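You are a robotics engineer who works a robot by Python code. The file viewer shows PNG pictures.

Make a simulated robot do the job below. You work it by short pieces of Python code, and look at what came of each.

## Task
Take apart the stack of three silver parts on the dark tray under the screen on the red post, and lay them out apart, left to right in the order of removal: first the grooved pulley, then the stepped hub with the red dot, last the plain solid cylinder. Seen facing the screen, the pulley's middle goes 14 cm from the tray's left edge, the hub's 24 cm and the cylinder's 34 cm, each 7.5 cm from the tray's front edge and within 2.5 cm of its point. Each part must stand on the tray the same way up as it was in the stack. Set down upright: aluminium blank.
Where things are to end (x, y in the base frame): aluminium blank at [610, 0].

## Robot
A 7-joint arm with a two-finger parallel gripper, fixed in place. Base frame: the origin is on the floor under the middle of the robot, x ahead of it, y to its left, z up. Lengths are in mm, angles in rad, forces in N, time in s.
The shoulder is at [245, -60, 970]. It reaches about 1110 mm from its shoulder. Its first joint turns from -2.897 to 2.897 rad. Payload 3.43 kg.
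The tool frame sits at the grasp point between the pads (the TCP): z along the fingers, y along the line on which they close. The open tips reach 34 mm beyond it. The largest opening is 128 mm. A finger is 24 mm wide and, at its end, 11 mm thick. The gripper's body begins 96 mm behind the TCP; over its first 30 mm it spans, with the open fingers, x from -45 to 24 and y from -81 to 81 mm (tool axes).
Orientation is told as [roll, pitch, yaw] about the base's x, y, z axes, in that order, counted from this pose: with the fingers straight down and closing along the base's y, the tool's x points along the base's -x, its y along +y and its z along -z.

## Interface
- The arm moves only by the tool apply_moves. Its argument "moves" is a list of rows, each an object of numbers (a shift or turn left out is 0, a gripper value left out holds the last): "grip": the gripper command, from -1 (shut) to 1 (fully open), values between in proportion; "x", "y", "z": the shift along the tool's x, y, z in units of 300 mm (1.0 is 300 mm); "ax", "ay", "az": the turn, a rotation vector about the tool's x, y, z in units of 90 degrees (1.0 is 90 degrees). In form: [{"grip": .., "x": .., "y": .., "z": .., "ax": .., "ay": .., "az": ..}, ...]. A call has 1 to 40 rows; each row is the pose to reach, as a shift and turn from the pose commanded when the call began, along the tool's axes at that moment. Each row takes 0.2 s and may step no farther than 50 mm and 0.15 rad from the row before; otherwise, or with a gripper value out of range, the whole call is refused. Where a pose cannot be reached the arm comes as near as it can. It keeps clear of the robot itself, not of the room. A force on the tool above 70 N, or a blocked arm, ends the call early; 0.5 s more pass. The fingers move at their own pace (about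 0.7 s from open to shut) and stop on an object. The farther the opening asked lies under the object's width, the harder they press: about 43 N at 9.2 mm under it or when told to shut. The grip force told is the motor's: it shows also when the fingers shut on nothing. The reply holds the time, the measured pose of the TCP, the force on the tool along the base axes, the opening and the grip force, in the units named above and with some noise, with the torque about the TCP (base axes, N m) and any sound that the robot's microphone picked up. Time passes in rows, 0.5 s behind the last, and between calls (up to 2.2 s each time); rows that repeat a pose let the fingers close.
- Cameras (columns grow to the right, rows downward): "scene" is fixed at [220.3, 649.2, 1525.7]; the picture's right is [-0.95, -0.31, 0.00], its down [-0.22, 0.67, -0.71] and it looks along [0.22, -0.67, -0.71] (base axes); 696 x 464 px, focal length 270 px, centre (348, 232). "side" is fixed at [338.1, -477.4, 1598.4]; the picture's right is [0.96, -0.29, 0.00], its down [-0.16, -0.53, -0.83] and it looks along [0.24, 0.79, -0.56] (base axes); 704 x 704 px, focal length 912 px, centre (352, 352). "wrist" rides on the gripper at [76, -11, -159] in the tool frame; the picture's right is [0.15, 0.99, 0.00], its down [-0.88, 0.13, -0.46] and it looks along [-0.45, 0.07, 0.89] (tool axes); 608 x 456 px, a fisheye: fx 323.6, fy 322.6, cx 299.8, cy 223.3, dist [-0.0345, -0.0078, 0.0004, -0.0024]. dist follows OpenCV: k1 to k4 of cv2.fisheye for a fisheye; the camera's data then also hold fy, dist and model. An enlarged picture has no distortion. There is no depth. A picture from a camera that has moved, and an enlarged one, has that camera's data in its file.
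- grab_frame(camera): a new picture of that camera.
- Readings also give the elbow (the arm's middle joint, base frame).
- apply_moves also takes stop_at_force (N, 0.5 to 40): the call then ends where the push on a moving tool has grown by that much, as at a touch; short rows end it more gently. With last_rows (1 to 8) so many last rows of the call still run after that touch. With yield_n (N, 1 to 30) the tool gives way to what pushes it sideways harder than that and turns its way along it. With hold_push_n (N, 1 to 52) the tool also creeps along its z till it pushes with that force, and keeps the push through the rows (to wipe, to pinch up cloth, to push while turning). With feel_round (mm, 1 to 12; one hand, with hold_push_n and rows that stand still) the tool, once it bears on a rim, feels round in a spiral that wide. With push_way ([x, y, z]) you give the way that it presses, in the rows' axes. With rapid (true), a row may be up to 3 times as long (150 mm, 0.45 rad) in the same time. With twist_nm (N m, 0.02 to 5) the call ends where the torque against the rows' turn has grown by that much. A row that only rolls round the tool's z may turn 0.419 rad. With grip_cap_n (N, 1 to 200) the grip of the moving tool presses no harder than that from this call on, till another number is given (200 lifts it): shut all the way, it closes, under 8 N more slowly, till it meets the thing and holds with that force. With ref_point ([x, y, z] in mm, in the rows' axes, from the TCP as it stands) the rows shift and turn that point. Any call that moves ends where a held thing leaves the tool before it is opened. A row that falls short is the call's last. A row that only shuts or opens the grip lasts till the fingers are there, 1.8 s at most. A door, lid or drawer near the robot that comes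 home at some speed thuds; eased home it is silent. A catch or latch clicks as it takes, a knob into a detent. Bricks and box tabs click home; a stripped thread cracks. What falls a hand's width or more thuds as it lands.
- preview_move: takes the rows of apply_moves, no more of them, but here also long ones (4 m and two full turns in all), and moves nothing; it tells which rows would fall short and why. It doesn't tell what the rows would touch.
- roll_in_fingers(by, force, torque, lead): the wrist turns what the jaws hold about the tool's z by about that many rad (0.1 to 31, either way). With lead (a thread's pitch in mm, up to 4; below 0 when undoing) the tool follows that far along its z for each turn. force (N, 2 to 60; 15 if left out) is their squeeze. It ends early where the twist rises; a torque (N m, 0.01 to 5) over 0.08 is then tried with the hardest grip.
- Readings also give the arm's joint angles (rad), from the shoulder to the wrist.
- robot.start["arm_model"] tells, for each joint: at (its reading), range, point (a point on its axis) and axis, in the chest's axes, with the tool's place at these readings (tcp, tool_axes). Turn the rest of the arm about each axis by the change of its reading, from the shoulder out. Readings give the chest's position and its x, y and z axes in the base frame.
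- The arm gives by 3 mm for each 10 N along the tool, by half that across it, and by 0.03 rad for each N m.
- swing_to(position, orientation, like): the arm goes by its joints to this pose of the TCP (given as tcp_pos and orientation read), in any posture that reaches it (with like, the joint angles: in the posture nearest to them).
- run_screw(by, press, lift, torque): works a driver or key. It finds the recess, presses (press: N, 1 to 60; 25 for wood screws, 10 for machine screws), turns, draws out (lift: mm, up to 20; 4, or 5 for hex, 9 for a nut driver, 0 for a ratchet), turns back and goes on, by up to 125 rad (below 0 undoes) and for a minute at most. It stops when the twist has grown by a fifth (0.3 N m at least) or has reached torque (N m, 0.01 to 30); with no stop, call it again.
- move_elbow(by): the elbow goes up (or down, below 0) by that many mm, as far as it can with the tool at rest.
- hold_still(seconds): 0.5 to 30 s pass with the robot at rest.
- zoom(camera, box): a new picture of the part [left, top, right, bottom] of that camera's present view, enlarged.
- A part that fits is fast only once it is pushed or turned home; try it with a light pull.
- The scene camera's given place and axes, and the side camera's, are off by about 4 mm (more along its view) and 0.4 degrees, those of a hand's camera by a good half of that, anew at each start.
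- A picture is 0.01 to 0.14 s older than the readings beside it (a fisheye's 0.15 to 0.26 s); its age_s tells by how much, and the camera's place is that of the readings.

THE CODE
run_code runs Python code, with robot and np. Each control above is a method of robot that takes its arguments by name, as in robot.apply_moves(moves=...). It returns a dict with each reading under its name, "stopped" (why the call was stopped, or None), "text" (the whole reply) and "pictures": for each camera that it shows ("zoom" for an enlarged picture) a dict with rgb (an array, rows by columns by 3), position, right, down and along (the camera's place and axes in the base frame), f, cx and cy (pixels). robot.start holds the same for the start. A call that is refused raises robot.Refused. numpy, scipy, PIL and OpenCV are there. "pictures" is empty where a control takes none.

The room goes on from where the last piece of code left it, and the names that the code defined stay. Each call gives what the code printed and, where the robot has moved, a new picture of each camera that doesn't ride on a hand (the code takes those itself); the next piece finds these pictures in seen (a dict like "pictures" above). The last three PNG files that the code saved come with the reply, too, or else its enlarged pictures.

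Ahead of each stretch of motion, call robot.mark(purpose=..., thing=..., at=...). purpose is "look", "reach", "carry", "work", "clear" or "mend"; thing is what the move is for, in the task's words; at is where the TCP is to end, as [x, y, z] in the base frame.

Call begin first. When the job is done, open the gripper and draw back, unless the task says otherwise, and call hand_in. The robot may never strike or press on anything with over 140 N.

Request:
begin()

```text
The code runs in /workdir/runs/start0.
t: 0.0
tcp_pos: [570.1, 108.4, 1284.4]
orientation: [-0.001, 0.001, 0.0]
contact_force: [-0.7, 0.3, -0.6]
moment: [-0.03, -0.03, -0.02]
gripper_width: 128.0
finger_force: 0.1
joint angles: [-0.325, -0.183, 0.168, 1.562, 0.134, 1.751, 0.358]
elbow: [202.2, -70.3, 1424.8]
chest position: [258.3, -0.2, 966.5]
chest axes: [[0.9999, -0.0002, -0.0137], [0.0002, 1.0, 0.0], [0.0137, 0.0, 0.9999]]
at 0 s; pictures: scene, side
```

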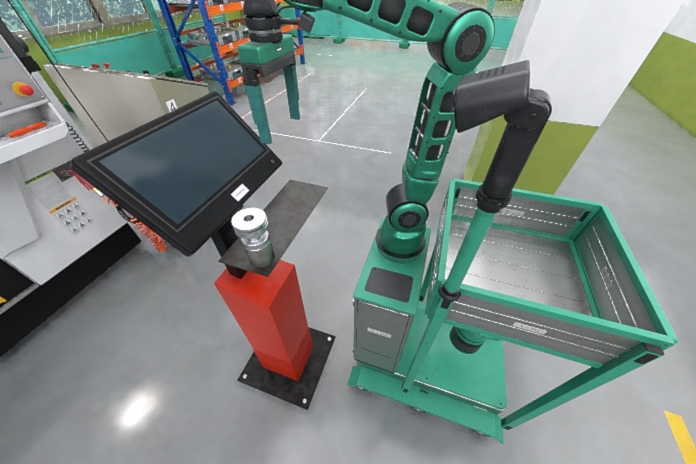

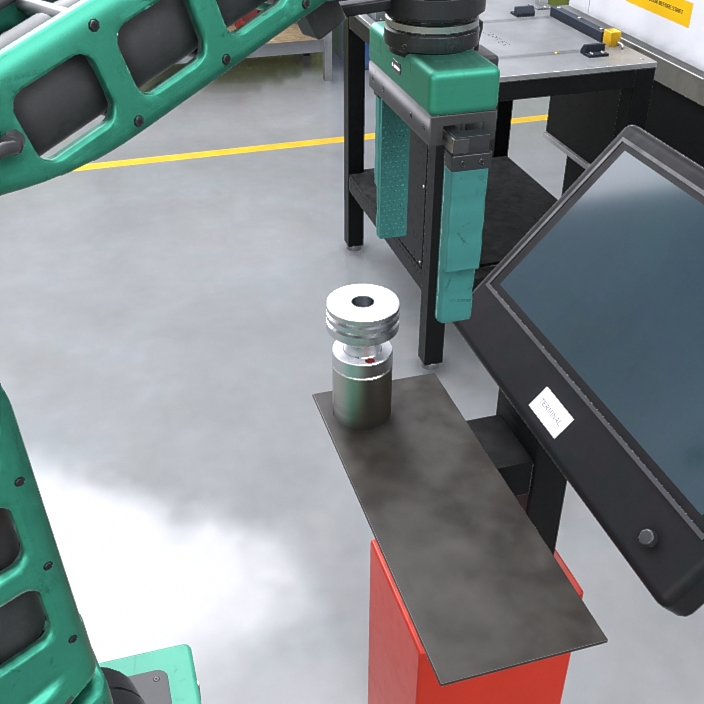

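```python
import numpy as np
from PIL import Image
print({k:v for k,v in robot.start.items() if k not in('pictures',)})
for k,p in robot.start['pictures'].items():
    print(k,{a:b for a,b in p.items() if a!='rgb'})
z1=robot.zoom(camera='side',box=[290,270,450,440])
z2=robot.zoom(camera='scene',box=[205,170,335,290])
w=robot.grab_frame(camera='wrist')
print(z1['text']);print(w['text'])
for n,r in (('z1',z1),('z2',z2),('w',w)):
    for k,p in r['pictures'].items():
        print(n,k,p['rgb'].shape,{a:b for a,b in p.items() if a!='rgb'})
        Image.fromarray(p['rgb']).save(n+'.png')
```

```text
{'stopped': None, 'text': 't: 0.0\ntcp_pos: [570.1, 108.4, 1284.4]\norientation: [-0.001, 0.001, 0.0]\ncontact_force: [-0.7, 0.3, -0.6]\nmoment: [-0.03, -0.03, -0.02]\ngripper_width: 128.0\nfinger_force: 0.1\njoint angles: [-0.325, -0.183, 0.168, 1.562, 0.134, 1.751, 0.358]\nelbow: [202.2, -70.3, 1424.8]\nchest position: [258.3, -0.2, 966.5]\nchest axes: [[0.9999, -0.0002, -0.0137], [0.0002, 1.0, 0.0], [0.0137, 0.0, 0.9999]]', 't': 0.0, 'tcp_pos': [570.1, 108.4, 1284.4], 'orientation': [-0.001, 0.001, 0.0], 'contact_force': [-0.7, 0.3, -0.6], 'moment': [-0.03, -0.03, -0.02], 'gripper_width': 128.0, 'finger_force': 0.1, 'joint angles': [-0.325, -0.183, 0.168, 1.562, 0.134, 1.751, 0.358], 'elbow': [202.2, -70.3, 1424.8], 'chest position': [258.3, -0.2, 966.5], 'chest axes': [[0.9999, -0.0002, -0.0137], [0.0002, 1.0, 0.0], [0.0137, 0.0, 0.9999]], 'arm_model': {'at': [-0.32446, -0.18361, 0.16825, 1.56242, 0.13456, 1.75057, 0.35832], 'range': [[-2.86234, 2.86234], [-1.46608, 2.05949], [-2.56563, 2.56563], [0.03491, 2.56563], [-1.46608, 1.46608], [-2.00713, 2.00713], [-3.00197, 3.00197]], 'point': [[-11.2, -60.0, -146.5], [-13.3, -60.0, 3.5], [-38.8, -68.0, 137.6], [-62.6, -67.2, 458.4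], [203.2, 78.8, 562.6], [282.3, 108.6, 580.1], [284.2, 108.5, 510.1]], 'axis': [[0.0137, 0.0, -0.9999], [-0.3187, 0.9478, -0.0044], [-0.1865, -0.0582, 0.9807], [-0.4699, 0.8819, -0.037], [0.1937, 0.0621, -0.9791], [-0.3501, 0.9367, -0.0098], [0.0267, -0.0005, -0.9996]], 'slides': [False, False, False, False, False, False, False], 'tcp': [289.0, 108.4, 329.2], 'tool_axes': [[-0.9996, 0.0005, -0.0267], [0.0005, 1.0, -0.0005], [0.0267, -0.0005, -0.9996]]}}
scene {'position': array([ 220.3,  649.2, 1525.7]), 'right': array([-0.9496, -0.3135,  0.    ]), 'down': array([-0.2211,  0.6698, -0.7088]), 'along': array([ 0.2222, -0.6731, -0.7054]), 'f': 269.6, 'cx': 348.0, 'cy': 232.0, 'age_s': 0.107}
wrist {'position': array([ 492.8,   97. , 1444.4]), 'right': array([-1.460e-01,  9.892e-01, -5.000e-04]), 'down': array([0.8812, 0.1304, 0.4545]), 'along': array([ 0.4496,  0.0659, -0.8907]), 'f': 323.6, 'cx': 299.8, 'cy': 223.3, 'fy': 322.6, 'dist': array([-0.0345, -0.0078,  0.0004, -0.0024]), 'model': 'fisheye', 'age_s': 0.187}
side {'position': array([ 338.1, -477.4, 1598.4]), 'right': array([ 0.9576, -0.2882,  0.    ]), 'down': array([-0.1607, -0.5339, -0.8302]), 'along': array([ 0.2393,  0.7949, -0.5575]), 'f': 912.0, 'cx': 352.0, 'cy': 352.0, 'age_s': 0.067}
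4.14 times; it has an f, cx and cy of its own
taken
z1 zoom (704, 704, 3) {'position': array([ 338.1, -477.4, 1598.4]), 'right': array([ 0.9576, -0.2882,  0.    ]), 'down': array([-0.1607, -0.5339, -0.8302]), 'along': array([ 0.2393,  0.7949, -0.5575]), 'f': 3776.6, 'cx': 277.5, 'cy': 339.6, 'age_s': 0.067}
z2 zoom (464, 696, 3) {'position': array([ 220.3,  649.2, 1525.7]), 'right': array([-0.9496, -0.3135,  0.    ]), 'down': array([-0.2211,  0.6698, -0.7088]), 'along': array([ 0.2222, -0.6731, -0.7054]), 'f': 1042.6, 'cx': 649.6, 'cy': 239.7, 'age_s': 0.107}
w wrist (456, 608, 3) {'position': array([ 492.8,   97. , 1444.4]), 'right': array([-1.460e-01,  9.892e-01, -5.000e-04]), 'down': array([0.8812, 0.1304, 0.4545]), 'along': array([ 0.4496,  0.0659, -0.8907]), 'f': 323.6, 'cx': 299.8, 'cy': 223.3, 'fy': 322.6, 'dist': array([-0.0345, -0.0078,  0.0004, -0.0024]), 'model': 'fisheye', 'age_s': 0.187}
at 0 s; pictures: z1.png, z2.png, w.png
```

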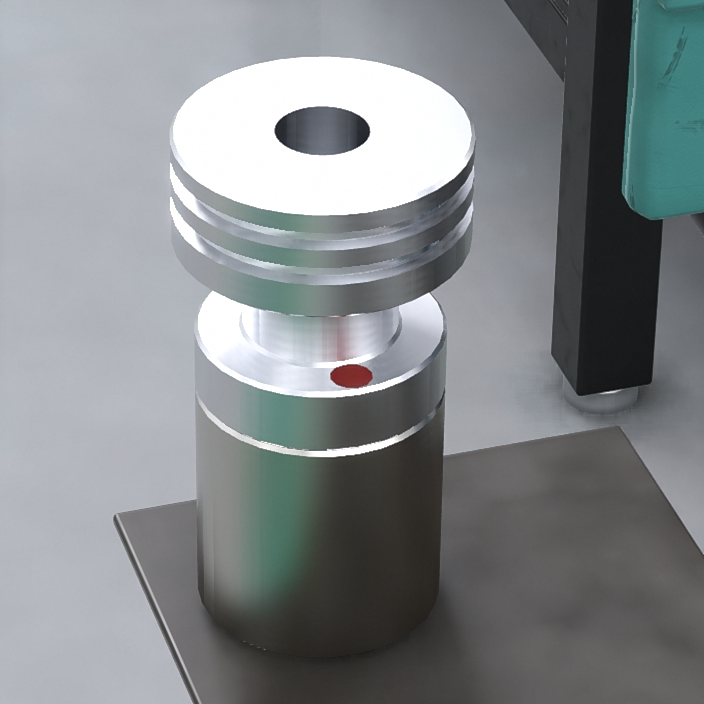

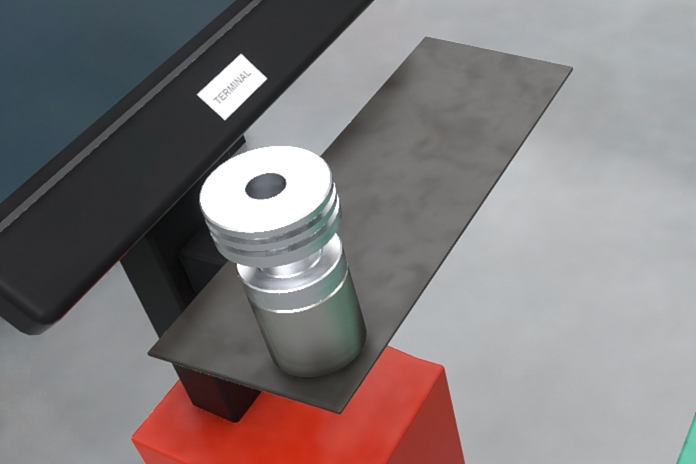

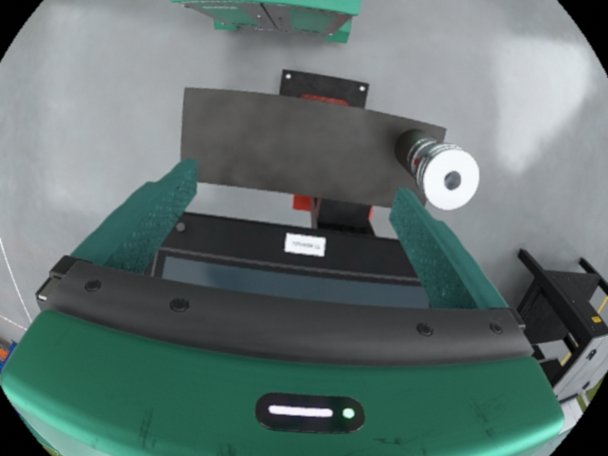

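```python
import cv2
P={}
P['z1']=z1['pictures']['zoom'];P['z2']=z2['pictures']['zoom'];P['w']=w['pictures']['wrist']
P['side']=robot.start['pictures']['side'];P['scene']=robot.start['pictures']['scene']
def Z(name,cam,box):
    r=robot.zoom(camera=cam,box=box);p=r['pictures']['zoom'];P[name]=p
    Image.fromarray(p['rgb']).save(name+'.png')
    print(name,p['rgb'].shape,{a:b for a,b in p.items() if a!='rgb'})
    return p
Z('z3','side',[295,355,625,700])
Z('z4','wrist',[385,110,495,220])
Z('z5','wrist',[160,70,290,200])
```

```text
z3 (704, 704, 3) {'position': array([ 338.1, -477.4, 1598.4]), 'right': array([ 0.9576, -0.2882,  0.    ]), 'down': array([-0.1607, -0.5339, -0.8302]), 'along': array([ 0.2393,  0.7949, -0.5575]), 'f': 1860.9, 'cx': 131.6, 'cy': -6.1, 'age_s': 0.067}
z4 (608, 608, 3) {'position': array([ 492.8,   97. , 1444.4]), 'right': array([-1.460e-01,  9.892e-01, -5.000e-04]), 'down': array([0.8812, 0.1304, 0.4545]), 'along': array([ 0.4496,  0.0659, -0.8907]), 'f': 1279.0, 'cx': -345.9, 'cy': 588.1, 'age_s': 0.187}
z5 (608, 608, 3) {'position': array([ 492.8,   97. , 1444.4]), 'right': array([-1.460e-01,  9.892e-01, -5.000e-04]), 'down': array([0.8812, 0.1304, 0.4545]), 'along': array([ 0.4496,  0.0659, -0.8907]), 'f': 1232.7, 'cx': 639.5, 'cy': 697.1, 'age_s': 0.187}
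at 0 s; pictures: z3.png, z4.png, z5.png
```

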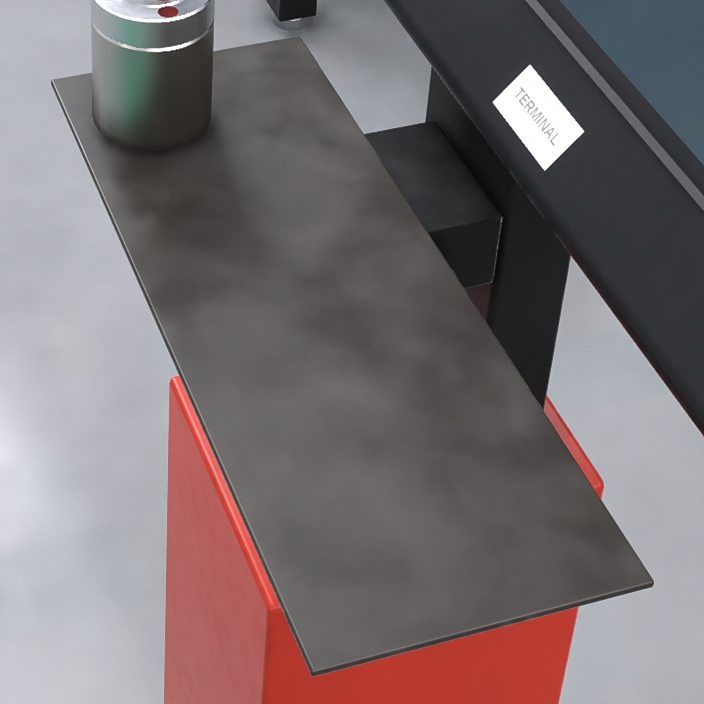

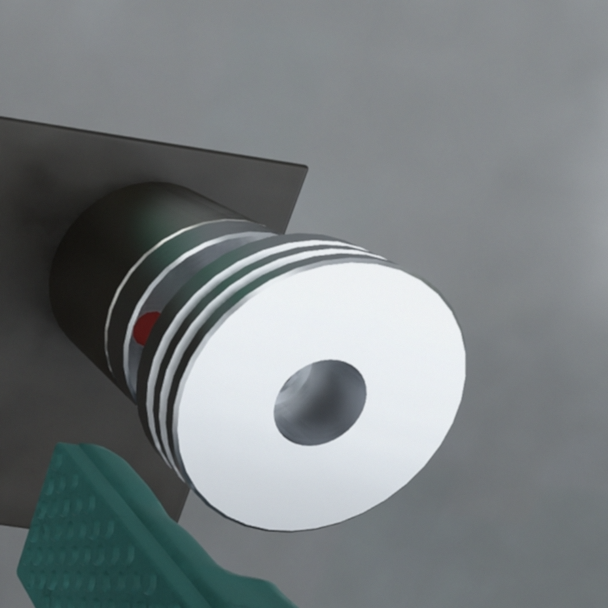

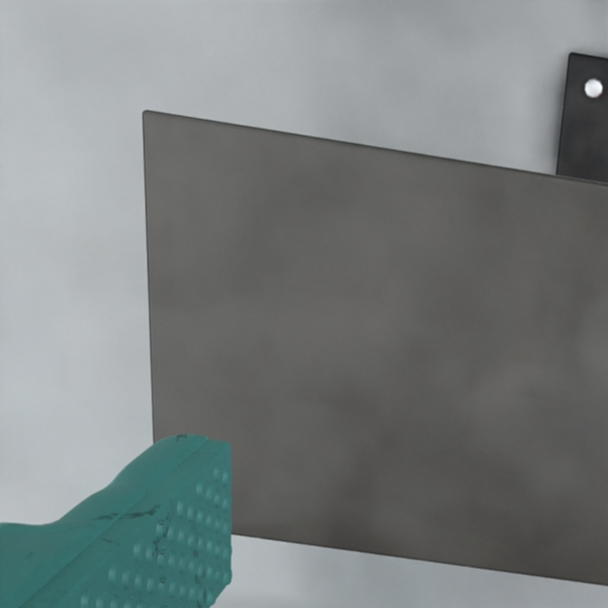

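```python
def ray(p,u,v):
    if p.get('model')=='fisheye':
        K=np.array([[p['f'],0,p['cx']],[0,p['fy'],p['cy']],[0,0,1.]])
        q=cv2.fisheye.undistortPoints(np.array([[[u,v]]],float),K,np.array(p['dist'],float))[0,0]
    else: q=[(u-p['cx'])/p['f'],(v-p['cy'])/p['f']]
    d=q[0]*np.array(p['right'])+q[1]*np.array(p['down'])+np.array(p['along'])
    return np.array(p['position'],float),d/np.linalg.norm(d)
def proj(p,X):
    X=np.atleast_2d(X)-np.array(p['position']);c=np.stack([X@p['right'],X@p['down'],X@p['along']],1)
    if p.get('model')=='fisheye':
        K=np.array([[p['f'],0,p['cx']],[0,p['fy'],p['cy']],[0,0,1.]])
        return cv2.fisheye.distortPoints((c[:,:2]/c[:,2:])[None],K,np.array(p['dist'],float))[0]
    return c[:,:2]/c[:,2:]*p['f']+[p['cx'],p['cy']]
def tri(obs):
    A=np.zeros((3,3));b=np.zeros(3);R=[]
    for n,u,v in obs:
        o,d=ray(P[n],u,v);M=np.eye(3)-np.outer(d,d);A+=M;b+=M@o;R.append((o,M))
    X=np.linalg.solve(A,b)
    return X.round(1),[round(float(np.linalg.norm(M@(X-o))),1) for o,M in R]
def onz(n,u,v,z):
    o,d=ray(P[n],u,v);return (o+d*(z-o[2])/d[2]).round(1)
C={'FL':[('z1',114,516),('z2',340,412),('z4',307,167)],
'BL':[('z1',619,427),('z2',148,353)],
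'FR':[('z3',313,672),('z2',572,67),('z5',143,111)],
'BR':[('z3',653,581),('z2',426,37)],
'top':[('z1',322.5,130.5),('z2',265.5,186),('z4',320.5,402.5)]}
for k,o in C.items(): print(k,tri(o))
```

```text
FL (array([533.1, 335.3, 977.4]), [3.1, 1.1, 2.5])
BL (array([681.9, 334.1, 978.1]), [2.4, 2.4])
FR (array([531.9, -66.6, 976.6]), [4.5, 4.0, 3.3])
BR (array([679.6, -65.5, 976.7]), [4.5, 4.5])
top (array([ 577.5,  288.4, 1119.4]), [3.3, 2.1, 1.2])
at 0 s; pictures: none, as the robot has not moved
```

```python
Z('z6','side',[420,100,704,640])
Z('z7','scene',[60,80,300,270])
Z('z8','side',[350,0,520,340])
```

```text
z6 (704, 704, 3) {'position': array([ 338.1, -477.4, 1598.4]), 'right': array([ 0.9576, -0.2882,  0.    ]), 'down': array([-0.1607, -0.5339, -0.8302]), 'along': array([ 0.2393,  0.7949, -0.5575]), 'f': 1188.9, 'cx': 245.1, 'cy': 328.5, 'age_s': 0.067}
z7 (464, 696, 3) {'position': array([ 220.3,  649.2, 1525.7]), 'right': array([-0.9496, -0.3135,  0.    ]), 'down': array([-0.2211,  0.6698, -0.7088]), 'along': array([ 0.2222, -0.6731, -0.7054]), 'f': 658.5, 'cx': 758.3, 'cy': 371.2, 'age_s': 0.107}
z8 (704, 704, 3) {'position': array([ 338.1, -477.4, 1598.4]), 'right': array([ 0.9576, -0.2882,  0.    ]), 'down': array([-0.1607, -0.5339, -0.8302]), 'along': array([ 0.2393,  0.7949, -0.5575]), 'f': 1888.3, 'cx': 180.1, 'cy': 728.8, 'age_s': 0.067}
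at 0 s; pictures: z6.png, z7.png, z8.png
```

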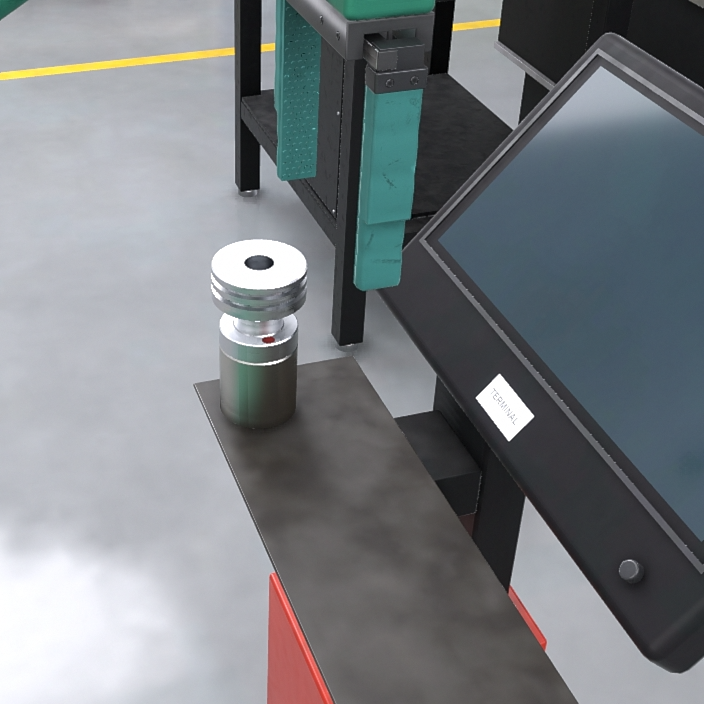

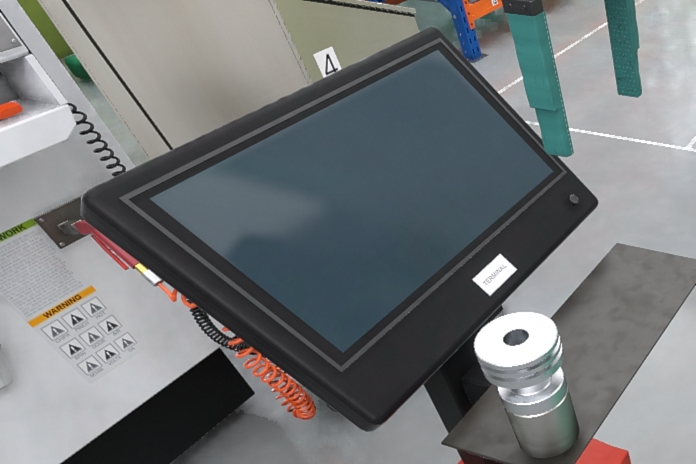

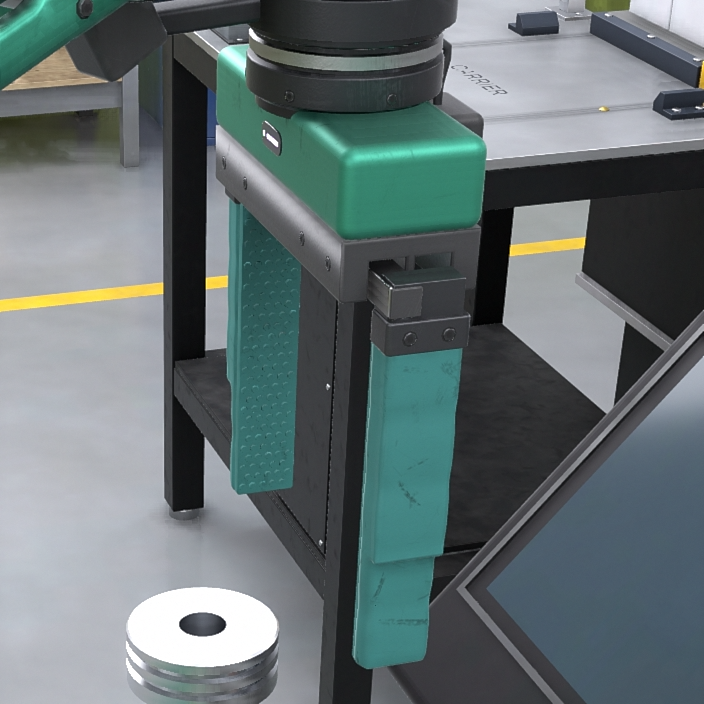

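```python
Z('z9','wrist',[160,200,340,290])
C2={'knob':[('z6',629,569),('z7',574.5,199),('w',180.5,227.5)],
'lab_tl':[('z6',499,374),('z7',472,278)],
'lab_tr':[('z6',534,416),('z7',501,253)],
'lab_br':[('z6',510,441),('z7',518,269)],
'lab_bl':[('z6',476,398),('z7',490,295)],
'scr_bl':[('z6',438,241),('z7',344,352)],
'scr_tl':[('z6',602,67),('z7',149,198)]}
for k,o in C2.items(): print(k,tri(o))
tcp=np.array(robot.start['tcp_pos'])
for s in (1,-1):
  for dx in (-12,12):
    for dy in (64,75):
        X=tcp+[dx,s*dy,-34]
        print(X,proj(P['z8'],X).round(),proj(P['z7'],X).round(),proj(P['w'],X).round(),proj(P['z4' if s>0 else 'z5'],X).round())
```

```text
z9 (608, 608, 3) {'position': array([ 492.8,   97. , 1444.4]), 'right': array([-1.460e-01,  9.892e-01, -5.000e-04]), 'down': array([0.8812, 0.1304, 0.4545]), 'along': array([ 0.4496,  0.0659, -0.8907]), 'f': 1013.3, 'cx': 479.2, 'cy': 228.4, 'age_s': 0.187}
knob (array([ 717.2,  -39.3, 1058.9]), [4.0, 5.3, 1.9])
lab_tl (array([ 731.7,  166.3, 1064.5]), [2.4, 2.4])
lab_tr (array([ 730.9,  111.4, 1064.3]), [3.7, 3.7])
lab_br (array([ 713.7,  111.2, 1044.7]), [4.4, 4.4])
lab_bl (array([ 714.5,  166.8, 1044.5]), [3.1, 3.1])
scr_bl (array([ 753.7,  330.7, 1086.9]), [2.6, 2.6])
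scr_tl (array([ 886. ,  328.8, 1230.2]), [2.4, 2.4])
[ 558.1  172.4 1250.4] [[238. 498.]] [[567. 149.]] [[398. 192.]] [[ 56. 460.]]
[ 558.1  183.4 1250.4] [[230. 486.]] [[561. 155.]] [[412. 195.]] [[122. 469.]]
[ 582.1  172.4 1250.4] [[294. 490.]] [[544. 145.]] [[389. 224.]] [[ 16. 590.]]
[ 582.1  183.4 1250.4] [[285. 478.]] [[537. 151.]] [[403. 226.]] [[ 78. 599.]]
[ 558.1   44.4 1250.4] [[352. 657.]] [[631.  94.]] [[204. 165.]] [[258. 465.]]
[ 558.1   33.4 1250.4] [[364. 673.]] [[635.  90.]] [[188. 164.]] [[189. 455.]]
[ 582.1   44.4 1250.4] [[416. 647.]] [[610.  91.]] [[203. 199.]] [[257. 601.]]
[ 582.1   33.4 1250.4] [[428. 663.]] [[614.  87.]] [[188. 197.]] [[192. 592.]]
at 0 s; pictures: z9.png
```

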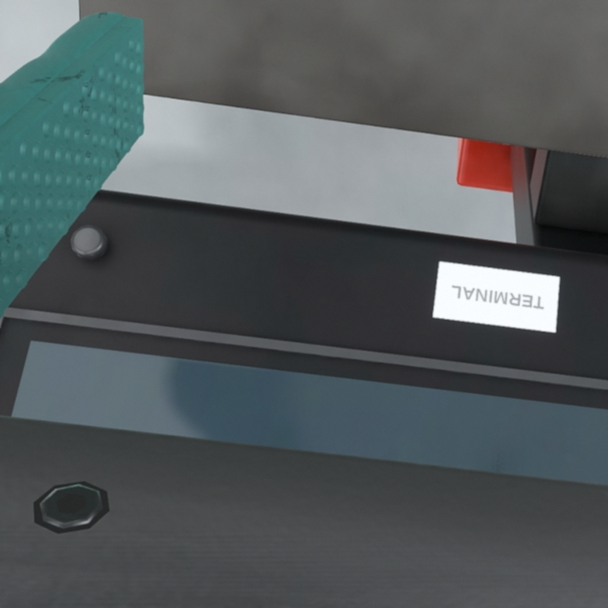

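```python
from scipy.optimize import least_squares
from scipy.spatial.transform import Rotation as Rot
camof={'z1':'side','z3':'side','z6':'side','z8':'side','side':'side','z2':'scene','z7':'scene','scene':'scene','w':'wrist','z4':'wrist','z5':'wrist','z9':'wrist'}
allC=dict(C);allC.update(C2)
allC['knob']=[('z6',629,569),('z7',574.5,199),('z9',87,241)]
allC['lab_tl']=C2['lab_tl']+[('z9',556,332)];allC['lab_tr']=C2['lab_tr']+[('z9',433,318)]
allC['lab_br']=C2['lab_br']+[('z9',440,262)];allC['lab_bl']=C2['lab_bl']+[('z9',560,277)]
names=list(allC);cams=['side','scene','wrist']
def adj(p,d):
    q=dict(p);R=Rot.from_rotvec(d[3:]).as_matrix()
    q['position']=np.array(p['position'])+d[:3]
    for a in('right','down','along'):q[a]=R@np.array(p[a])
    return q
def res(x):
    D={c:x[6*i:6*i+6] for i,c in enumerate(cams)};X=x[18:].reshape(-1,3);r=[]
    for c in cams:
        s=0.6 if c=='wrist' else 1
        r+=list(D[c][:3]/(3*s));r+=list(D[c][3:]/(np.radians(.28)*s))
    for n,Xi in zip(names,X):
        for pn,u,v in allC[n]:
            e=proj(adj(P[pn],D[camof[pn]]),Xi)[0]-[u,v];r+=list(e/(2.0 if pn=='z1' else 1.2))
    zs=X[:4,2];r+=list((zs-zs.mean())/0.3)
    # finger tips
    for pn,Xf,uv in (('z8',[570.1,172.4,1250.4],(265,491)),('z8',[570.1,33.4,1250.4],(395,665)),('z7',[570.1,183.4,1250.4],(559,154)),('z7',[570.1,44.4,1250.4],(629,95))):
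        e=proj(adj(P[pn],D[camof[pn]]),np.array(Xf))[0]-uv;r+=list(e/(4 if pn=='z8' else 2))
    return np.array(r)
x0=np.r_[np.zeros(18),np.concatenate([tri(allC[n])[0] for n in names])]
s=least_squares(res,x0,x_scale='jac')
D={c:s.x[6*i:6*i+6] for i,c in enumerate(cams)}
print(s.cost,len(s.fun));
for c in cams:print(c,D[c][:3].round(1),np.degrees(D[c][3:]).round(2))
cov=np.linalg.inv(s.jac.T@s.jac);sd=np.sqrt(np.diag(cov))[18:].reshape(-1,3)
for n,X,e in zip(names,s.x[18:].reshape(-1,3),sd):print(n,X.round(1),e.round(1))
print(s.fun[-8:].round(1))
```

```text
12.361702655474785 94
side [-0.5 -1.2 -0.3] [ 0.02  0.02 -0.02]
scene [1.3 2.5 1.4] [-0.32  0.11  0.46]
wrist [ 3.4  1.4 -2. ] [ 0.2  -0.17 -0.07]
FL [536.  336.6 977.2] [1.2 1.5 1.6]
BL [684.4 335.9 977.2] [1.5 1.6 1.6]
FR [535.2 -65.5 977.3] [1.2 1.3 1.6]
BR [683.6 -65.1 977.2] [1.5 1.4 1.6]
top [ 580.7  290.  1119.2] [1.1 1.3 1.2]
knob [ 721.3  -37.2 1058.8] [1.4 1.3 1.6]
lab_tl [ 735.2  168.7 1063.6] [1.5 1.3 1.7]
lab_tr [ 735.3  113.8 1063.9] [1.4 1.3 1.7]
lab_br [ 718.1  113.9 1044.2] [1.4 1.3 1.7]
lab_bl [ 718.1  168.9 1043.9] [1.4 1.3 1.7]
scr_bl [ 756.9  333.7 1085.9] [1.7 1.7 1.7]
scr_tl [ 890.6  333.7 1229.1] [1.9 1.8 1.5]
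[ 0.2  0.2  0.2  0.1 -1.2  0.6 -0.9  0.4]
at 0 s; pictures: none, as the robot has not moved
```

```python
Q={n:adj(P[n],D[camof[n]]) for n in P}
ax=np.array([580.7,290.0])
p=Q['z1']
def rad_at(p,u,v):
    o,d=ray(p,u,v);t=((ax-o[:2])@d[:2])/(d[:2]@d[:2]);X=o+t*d
    return round(float(np.linalg.norm(X[:2]-ax)),1),round(float(X[2]),1)
for uv in [(169,140),(476,140),(171,230),(472,230),(194,330),(448,330),(196,420),(444,420),(198,580),(439,580),(254,325),(390,325),(275,130),(370,130)]:
    print(uv,rad_at(p,*uv))
def front_z(p,u,v,r):
    o,d=ray(p,u,v);a=d[:2]@d[:2];b=2*d[:2]@(o[:2]-ax);c=(o[:2]-ax)@(o[:2]-ax)-r*r
    t=(-b-np.sqrt(b*b-4*a*c))/2/a;return round(float((o+t*d)[2]),1)
for uv,r in [((322,214),36.5),((322,231),37.5),((322,249),37.5),((322,265),37.5),((322,283),37.5),((322,316),37.5),((322,364),18),((322,393),31.5),((322,397),32.5),((322,450),32.5),((322,457),32.5),((320,657),32.5)]:
    print(uv,r,front_z(p,*uv,r))
Z('z10','side',[318,275,408,390])
Z('z11','scene',[222,200,288,275])
```

```text
(169, 140) (38.0, 1117.4)
(476, 140) (38.1, 1118.0)
(171, 230) (38.0, 1091.0)
(472, 230) (37.9, 1091.6)
(194, 330) (32.5, 1060.5)
(448, 330) (32.6, 1061.0)
(196, 420) (32.4, 1032.3)
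(444, 420) (32.2, 1032.9)
(198, 580) (32.5, 979.8)
(439, 580) (32.2, 980.5)
(254, 325) (17.2, 1061.5)
(390, 325) (17.7, 1061.8)
(275, 130) (11.7, 1119.5)
(370, 130) (11.8, 1119.7)
(322, 214) 36.5 1117.7
(322, 231) 37.5 1113.5
(322, 249) 37.5 1108.4
(322, 265) 37.5 1103.8
(322, 283) 37.5 1098.6
(322, 316) 37.5 1089.0
(322, 364) 18 1061.6
(322, 393) 31.5 1062.0
(322, 397) 32.5 1061.5
(322, 450) 32.5 1045.3
(322, 457) 32.5 1043.1
(320, 657) 32.5 978.8
z10 (704, 704, 3) {'position': array([ 338.1, -477.4, 1598.4]), 'right': array([ 0.9576, -0.2882,  0.    ]), 'down': array([-0.1607, -0.5339, -0.8302]), 'along': array([ 0.2393,  0.7949, -0.5575]), 'f': 5582.8, 'cx': 284.7, 'cy': 471.4, 'age_s': 0.067}
z11 (464, 696, 3) {'position': array([ 220.3,  649.2, 1525.7]), 'right': array([-0.9496, -0.3135,  0.    ]), 'down': array([-0.2211,  0.6698, -0.7088]), 'along': array([ 0.2222, -0.6731, -0.7054]), 'f': 1668.2, 'cx': 923.4, 'cy': 198.0, 'age_s': 0.107}
at 0 s; pictures: z10.png, z11.png
```

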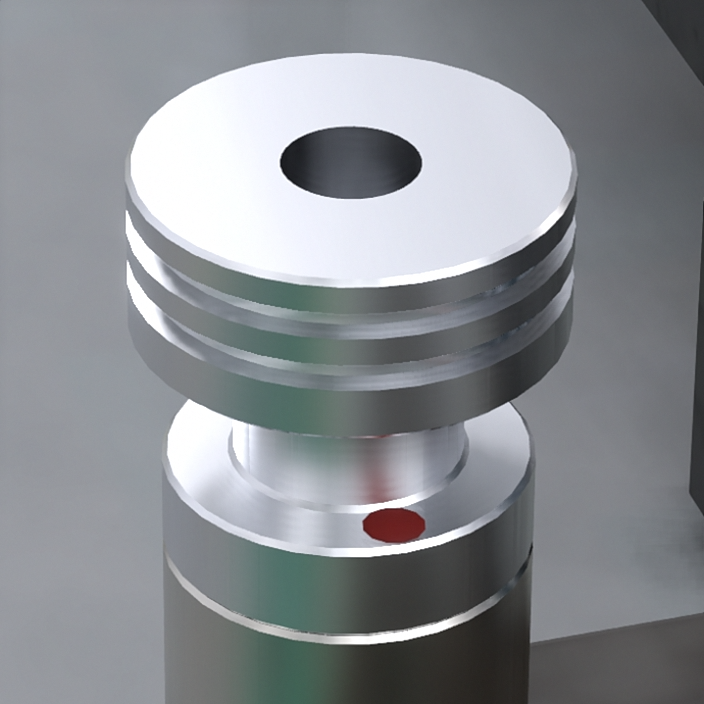

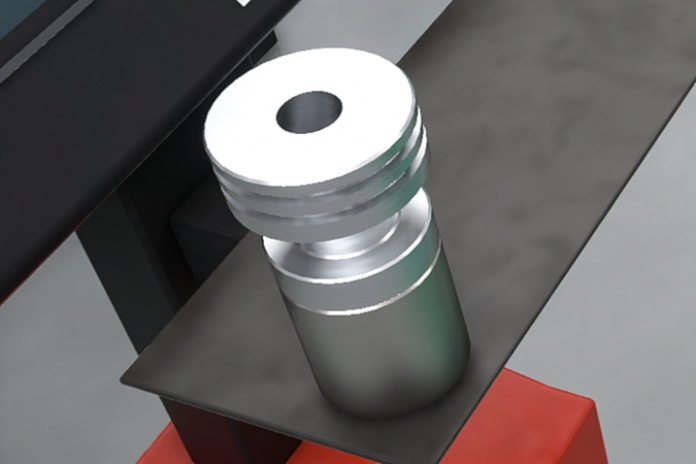

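```python
cmd=np.array(robot.start['tcp_pos'],float); gcur=1.0
def G(wd): return float(np.clip(wd/64-1,-1,1))
def row(X,g=None):
    d=(np.array(X,float)-cmd)/300; r={'x':float(-d[0]),'y':float(d[1]),'z':float(-d[2])}
    if g is not None:r['grip']=float(g)
    return r
def curve(pts,rad):
    pts=[np.array(p,float) for p in pts];out=[pts[0]]
    for i in range(1,len(pts)-1):
        a,b,c=pts[i-1],pts[i],pts[i+1];r1,r2=rad[i-1]
        p0=b+(a-b)/np.linalg.norm(a-b)*r1;p2=b+(c-b)/np.linalg.norm(c-b)*r2
        for t in np.linspace(0,1,30):out.append((1-t)**2*p0+2*t*(1-t)*b+t*t*p2)
    out.append(pts[-1]);return np.array(out)
def sample(cv,vmax=38):
    s=np.r_[0,np.cumsum(np.linalg.norm(np.diff(cv,axis=0),axis=1))];L=s[-1]
    n=max(3,int(np.ceil(1.5*L/vmax)));t=np.arange(1,n+1)/n;u=(3*t*t-2*t**3)*L
    return np.stack([np.interp(u,s,cv[:,k]) for k in range(3)],1)
def show(r): print({k:r.get(k) for k in('t','tcp_pos','orientation','contact_force','moment','gripper_width','finger_force','stopped')})
def run(path,grips=None,**kw):
    global cmd
    rows=[row(X,None if grips is None else grips[i]) for i,X in enumerate(path)]
    r=robot.apply_moves(moves=rows,**kw);print(r['text'])
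    cmd=np.array(path[-1],float) if not r['stopped'] else np.array(r['tcp_pos'],float)
    return r
g1=np.array([580.7,290,1127.0])
path=sample(curve([cmd,[580.7,290,1215],g1],[(90,45)]))
print(path.round())
pv=robot.preview_move(moves=[row(X) for X in path]);print(pv['text'])
```

```text
[[ 570.  114. 1282.]
 [ 571.  130. 1276.]
 [ 573.  154. 1267.]
 [ 574.  184. 1256.]
 [ 576.  217. 1243.]
 [ 578.  249. 1227.]
 [ 580.  276. 1204.]
 [ 581.  290. 1176.]
 [ 581.  290. 1150.]
 [ 581.  290. 1133.]
 [ 581.  290. 1127.]]
every row is in reach
at 0 s; pictures: scene, side
```

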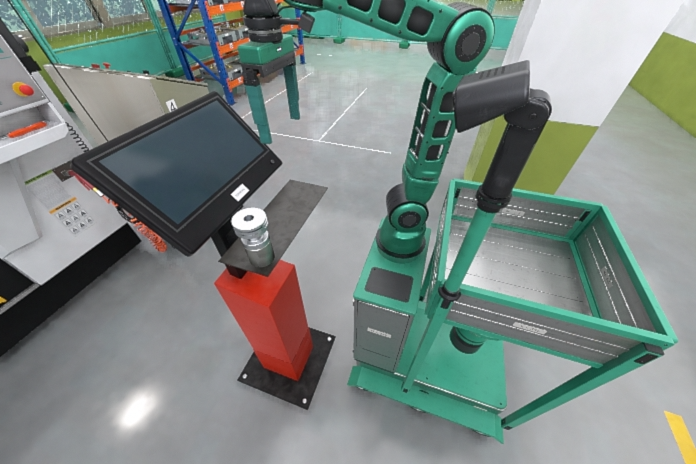

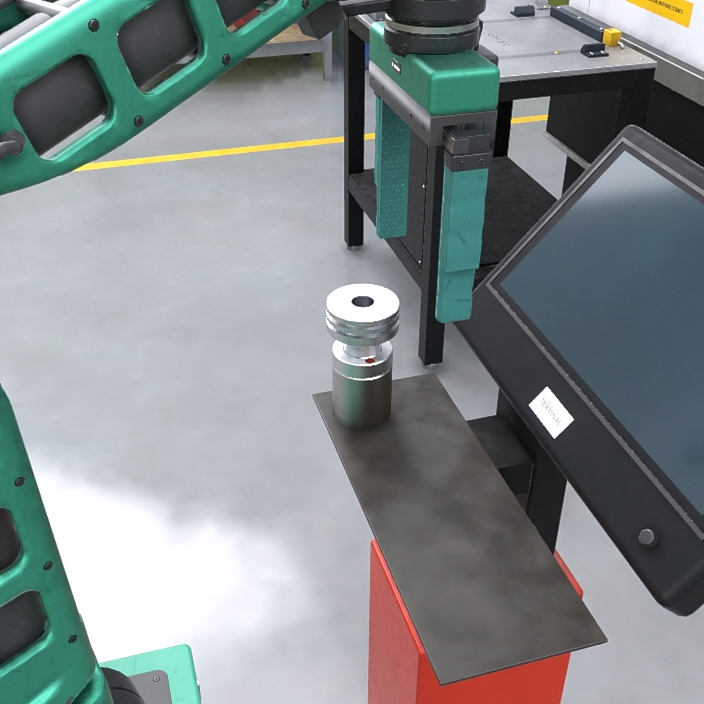

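```python
robot.mark(purpose='reach',thing='grooved pulley',at=g1.tolist())
r=run(path,[G(v) for v in np.linspace(128,104,len(path))])
def pics():
    r=robot.grab_frame(camera='wrist');P['w2']=r['pictures']['wrist'];Image.fromarray(P['w2']['rgb']).save('w2.png')
pics()
Z('za','side',[295,240,435,400]);Z('zb','scene',[212,180,298,275])
```

```text
t: 4.2
tcp_pos: [580.7, 288.4, 1127.0]
orientation: [0.001, 0.009, -0.003]
contact_force: [-0.3, -0.8, 0.5]
moment: [0.03, -0.02, 0.02]
gripper_width: 104.2
finger_force: 0.0
joint angles: [-1.443, 0.075, -0.696, 1.703, -0.222, 1.372, 0.969]
elbow: [281.6, 2.8, 1423.2]
joints allow a turn about the tool's z of: [2.094, -4.538]
chest position: [258.3, -0.1, 966.5]
chest axes: [[0.9999, -0.0002, -0.0137], [0.0002, 1.0, 0.0], [0.0137, 0.0, 0.9999]]
za (704, 704, 3) {'position': array([ 338.1, -477.4, 1598.4]), 'right': array([ 0.9576, -0.2882,  0.    ]), 'down': array([-0.1607, -0.5339, -0.8302]), 'along': array([ 0.2393,  0.7949, -0.5575]), 'f': 4012.6, 'cx': 294.8, 'cy': 492.8, 'age_s': 0.097}
zb (464, 696, 3) {'position': array([ 220.3,  649.2, 1525.7]), 'right': array([-0.9496, -0.3135,  0.    ]), 'down': array([-0.2211,  0.6698, -0.7088]), 'along': array([ 0.2222, -0.6731, -0.7054]), 'f': 1317.0, 'cx': 802.2, 'cy': 254.0, 'age_s': 0.07}
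at 4 s; pictures: scene, side, w2.png, za.png, zb.png
```

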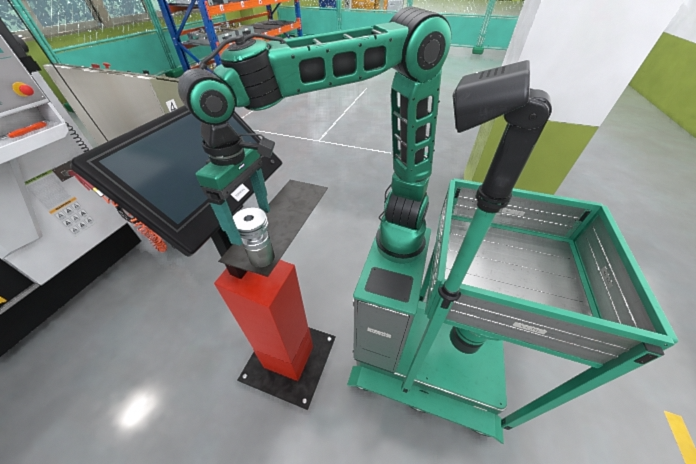

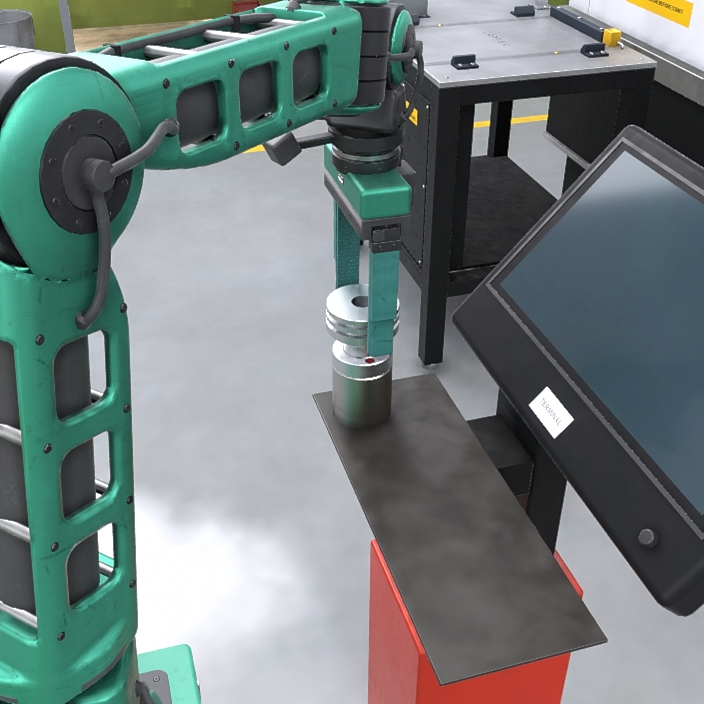

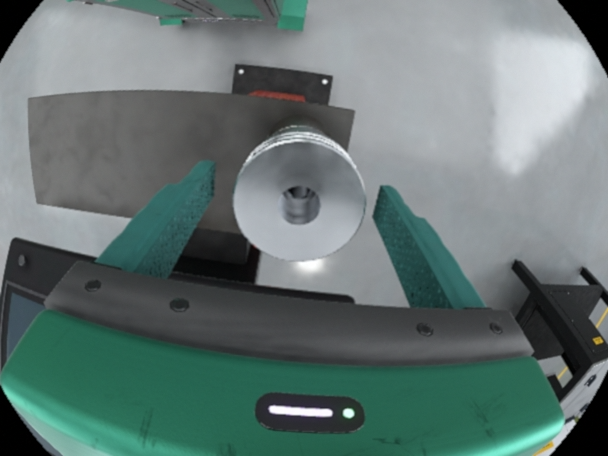

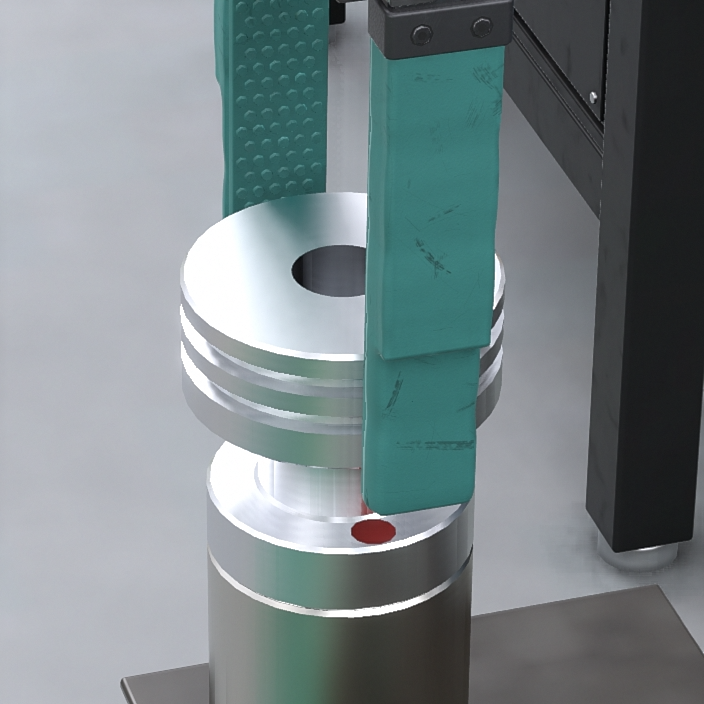

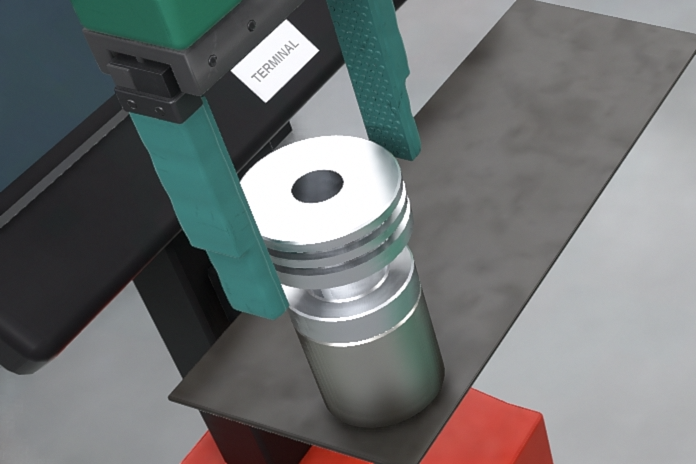

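```python
camof.update(za='side',zb='scene',w2='wrist',zc='wrist')
def A(n): return adj(P[n],D[camof[n]])
def triA(obs):
    M0=np.zeros((3,3));b=np.zeros(3);R=[]
    for n,u,v in obs:
        o,d=ray(A(n),u,v);M=np.eye(3)-np.outer(d,d);M0+=M;b+=M@o;R.append((o,M))
    X=np.linalg.solve(M0,b)
    return X.round(1),[round(float(np.linalg.norm(M@(X-o))),1) for o,M in R]
print('bore',triA([('za',343,271),('zb',317.5,186.5),('w2',300.5,205)]))
print(proj(A('w2'),[580.7,290,1119.2]),P['w2']['position'])
t=np.array(r['tcp_pos'])
for dx in(-12,12):
    print(proj(A('za'),t+[dx,-63,-34]).round(),proj(A('zb'),t+[dx,63,-34]).round(),proj(A('zb'),t+[dx,-52,-34]).round(),proj(A('w2'),t+[dx,52,-34]).round(),proj(A('w2'),t+[dx,-52,-34]).round())
Z('zc','wrist',[190,90,410,290])
```

```text
bore (array([ 580.6,  290.2, 1119.1]), [0.3, 0.2, 0.3])
[[299.72210841 205.48208362]] [ 504.9  277.6 1287.4]
[[377. 522.]] [[277. 323.]] [[412. 163.]] [[380. 183.]] [[218. 161.]]
[[478. 504.]] [[231. 310.]] [[370. 153.]] [[371. 216.]] [[216. 196.]]
zc (608, 608, 3) {'position': array([ 504.9,  277.6, 1287.4]), 'right': array([-1.440e-01,  9.896e-01,  6.000e-04]), 'down': array([0.8837, 0.1283, 0.4501]), 'along': array([ 0.4454,  0.0654, -0.893 ]), 'f': 796.7, 'cx': 303.1, 'cy': 401.0, 'age_s': 0.183}
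at 4 s; pictures: zc.png
```

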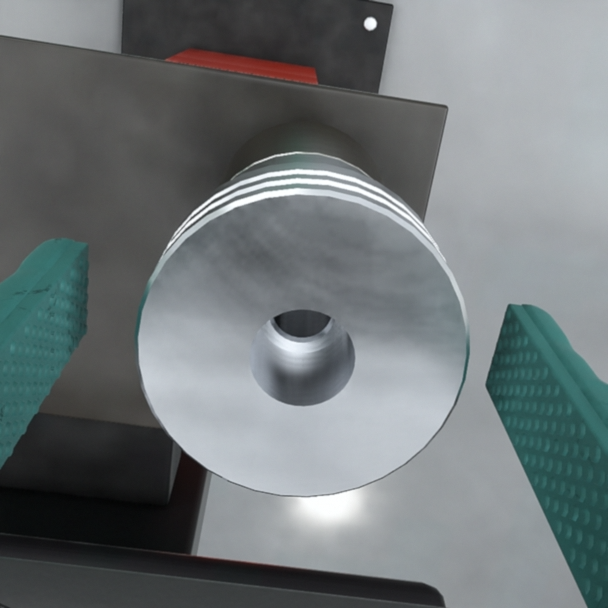

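```python
r=run([cmd+[0,1.0,0]]*2,[G(84),-1])
pics()
Z('za','side',[295,240,435,400]);
```

```text
t: 5.3
tcp_pos: [579.9, 288.8, 1127.3]
orientation: [0.003, 0.01, -0.006]
contact_force: [0.8, -0.8, 1.4]
moment: [-0.04, 0.05, 0.04]
gripper_width: 75.5
finger_force: 43.1
joint angles: [-1.435, 0.075, -0.688, 1.703, -0.236, 1.368, 0.983]
elbow: [281.6, 2.8, 1423.2]
joints allow a turn about the tool's z of: [2.094, -4.712]
chest position: [258.3, -0.2, 966.5]
chest axes: [[0.9999, -0.0002, -0.0136], [0.0002, 1.0, 0.0001], [0.0136, -0.0001, 0.9999]]
za (704, 704, 3) {'position': array([ 338.1, -477.4, 1598.4]), 'right': array([ 0.9576, -0.2882,  0.    ]), 'down': array([-0.1607, -0.5339, -0.8302]), 'along': array([ 0.2393,  0.7949, -0.5575]), 'f': 4012.6, 'cx': 294.8, 'cy': 492.8, 'age_s': 0.061}
at 5 s; pictures: scene, side, w2.png, za.png
```

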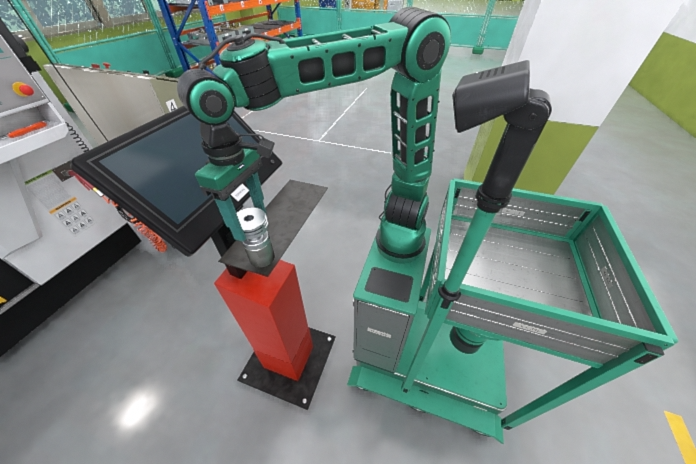

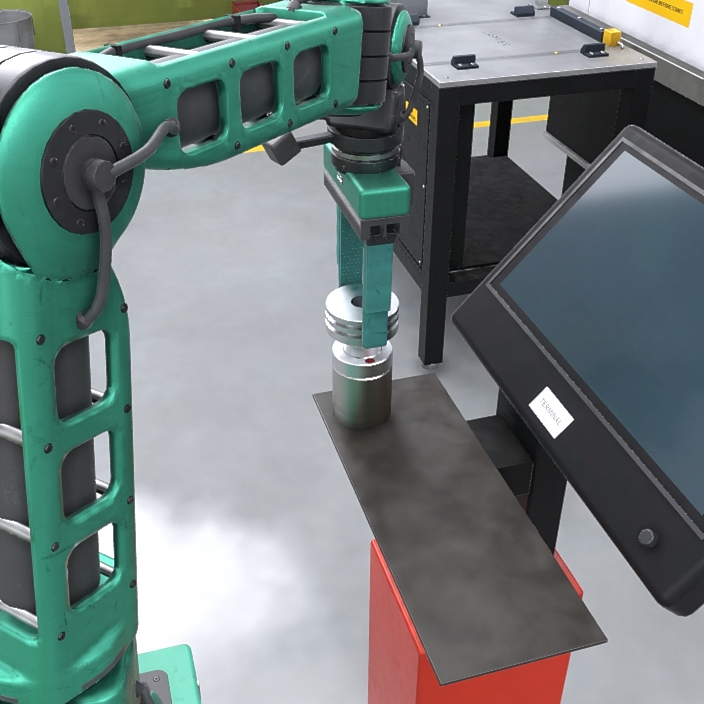

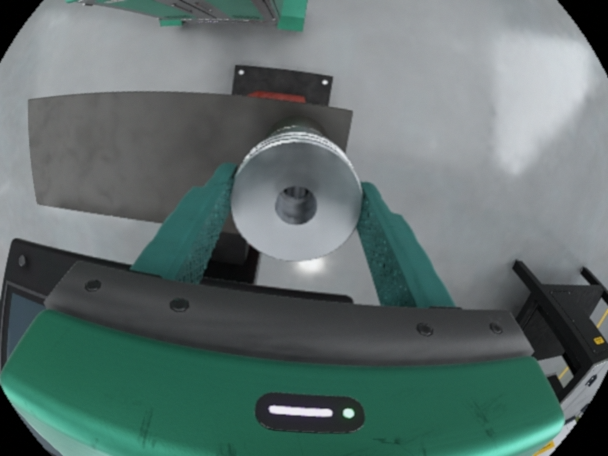

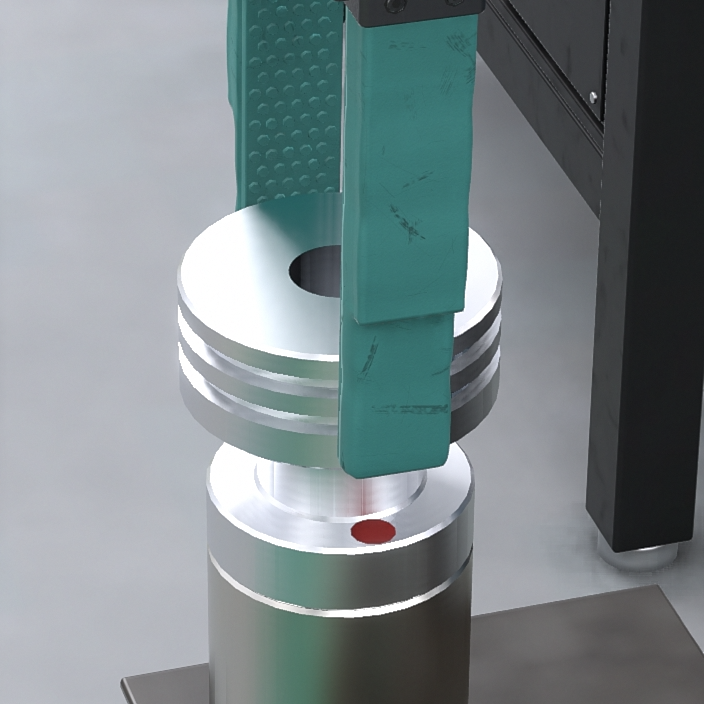

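```python
p1=np.array([611,195.5,1015.8])
robot.mark(purpose='carry',thing='grooved pulley',at=p1.tolist())
path=sample(curve([cmd,cmd+[0,0,36],[611,195.5,1163],p1+[0,0,14]],[(22,35),(55,55)]),34)
print(path.round())
r=run(path)
pics()
Z('za','side',[305,300,475,500]);Z('zb','scene',[212,180,312,280])
```

```text
[[ 581.  291. 1133.]
 [ 581.  290. 1148.]
 [ 586.  274. 1161.]
 [ 595.  247. 1163.]
 [ 604.  218. 1157.]
 [ 610.  199. 1132.]
 [ 611.  196. 1101.]
 [ 611.  196. 1073.]
 [ 611.  196. 1051.]
 [ 611.  196. 1035.]
 [ 611.  196. 1030.]]
t: 8.1
tcp_pos: [612.0, 194.9, 1041.4]
orientation: [0.0, 0.002, 0.0]
contact_force: [0.0, 0.7, 0.2]
moment: [0.06, 0.02, -0.03]
gripper_width: 16.8
finger_force: 0.0
joint angles: [-1.522, 0.016, -0.904, 1.974, -0.012, 1.148, 0.628]
elbow: [279.1, -31.0, 1424.3]
joints allow a turn about the tool's z of: [2.269, -3.84]
chest position: [258.3, -0.2, 966.5]
chest axes: [[0.9999, -0.0002, -0.0137], [0.0002, 1.0, 0.0], [0.0137, 0.0, 0.9999]]
stopped in row 11: the held thing left the tool; the commanded pose is now the measured one
za (704, 704, 3) {'position': array([ 338.1, -477.4, 1598.4]), 'right': array([ 0.9576, -0.2882,  0.    ]), 'down': array([-0.1607, -0.5339, -0.8302]), 'along': array([ 0.2393,  0.7949, -0.5575]), 'f': 3210.1, 'cx': 218.2, 'cy': 183.0, 'age_s': 0.113}
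zb (464, 696, 3) {'position': array([ 220.3,  649.2, 1525.7]), 'right': array([-0.9496, -0.3135,  0.    ]), 'down': array([-0.2211,  0.6698, -0.7088]), 'along': array([ 0.2222, -0.6731, -0.7054]), 'f': 1251.1, 'cx': 747.0, 'cy': 241.3, 'age_s': 0.086}
at 8 s; pictures: scene, side, w2.png, za.png, zb.png
```

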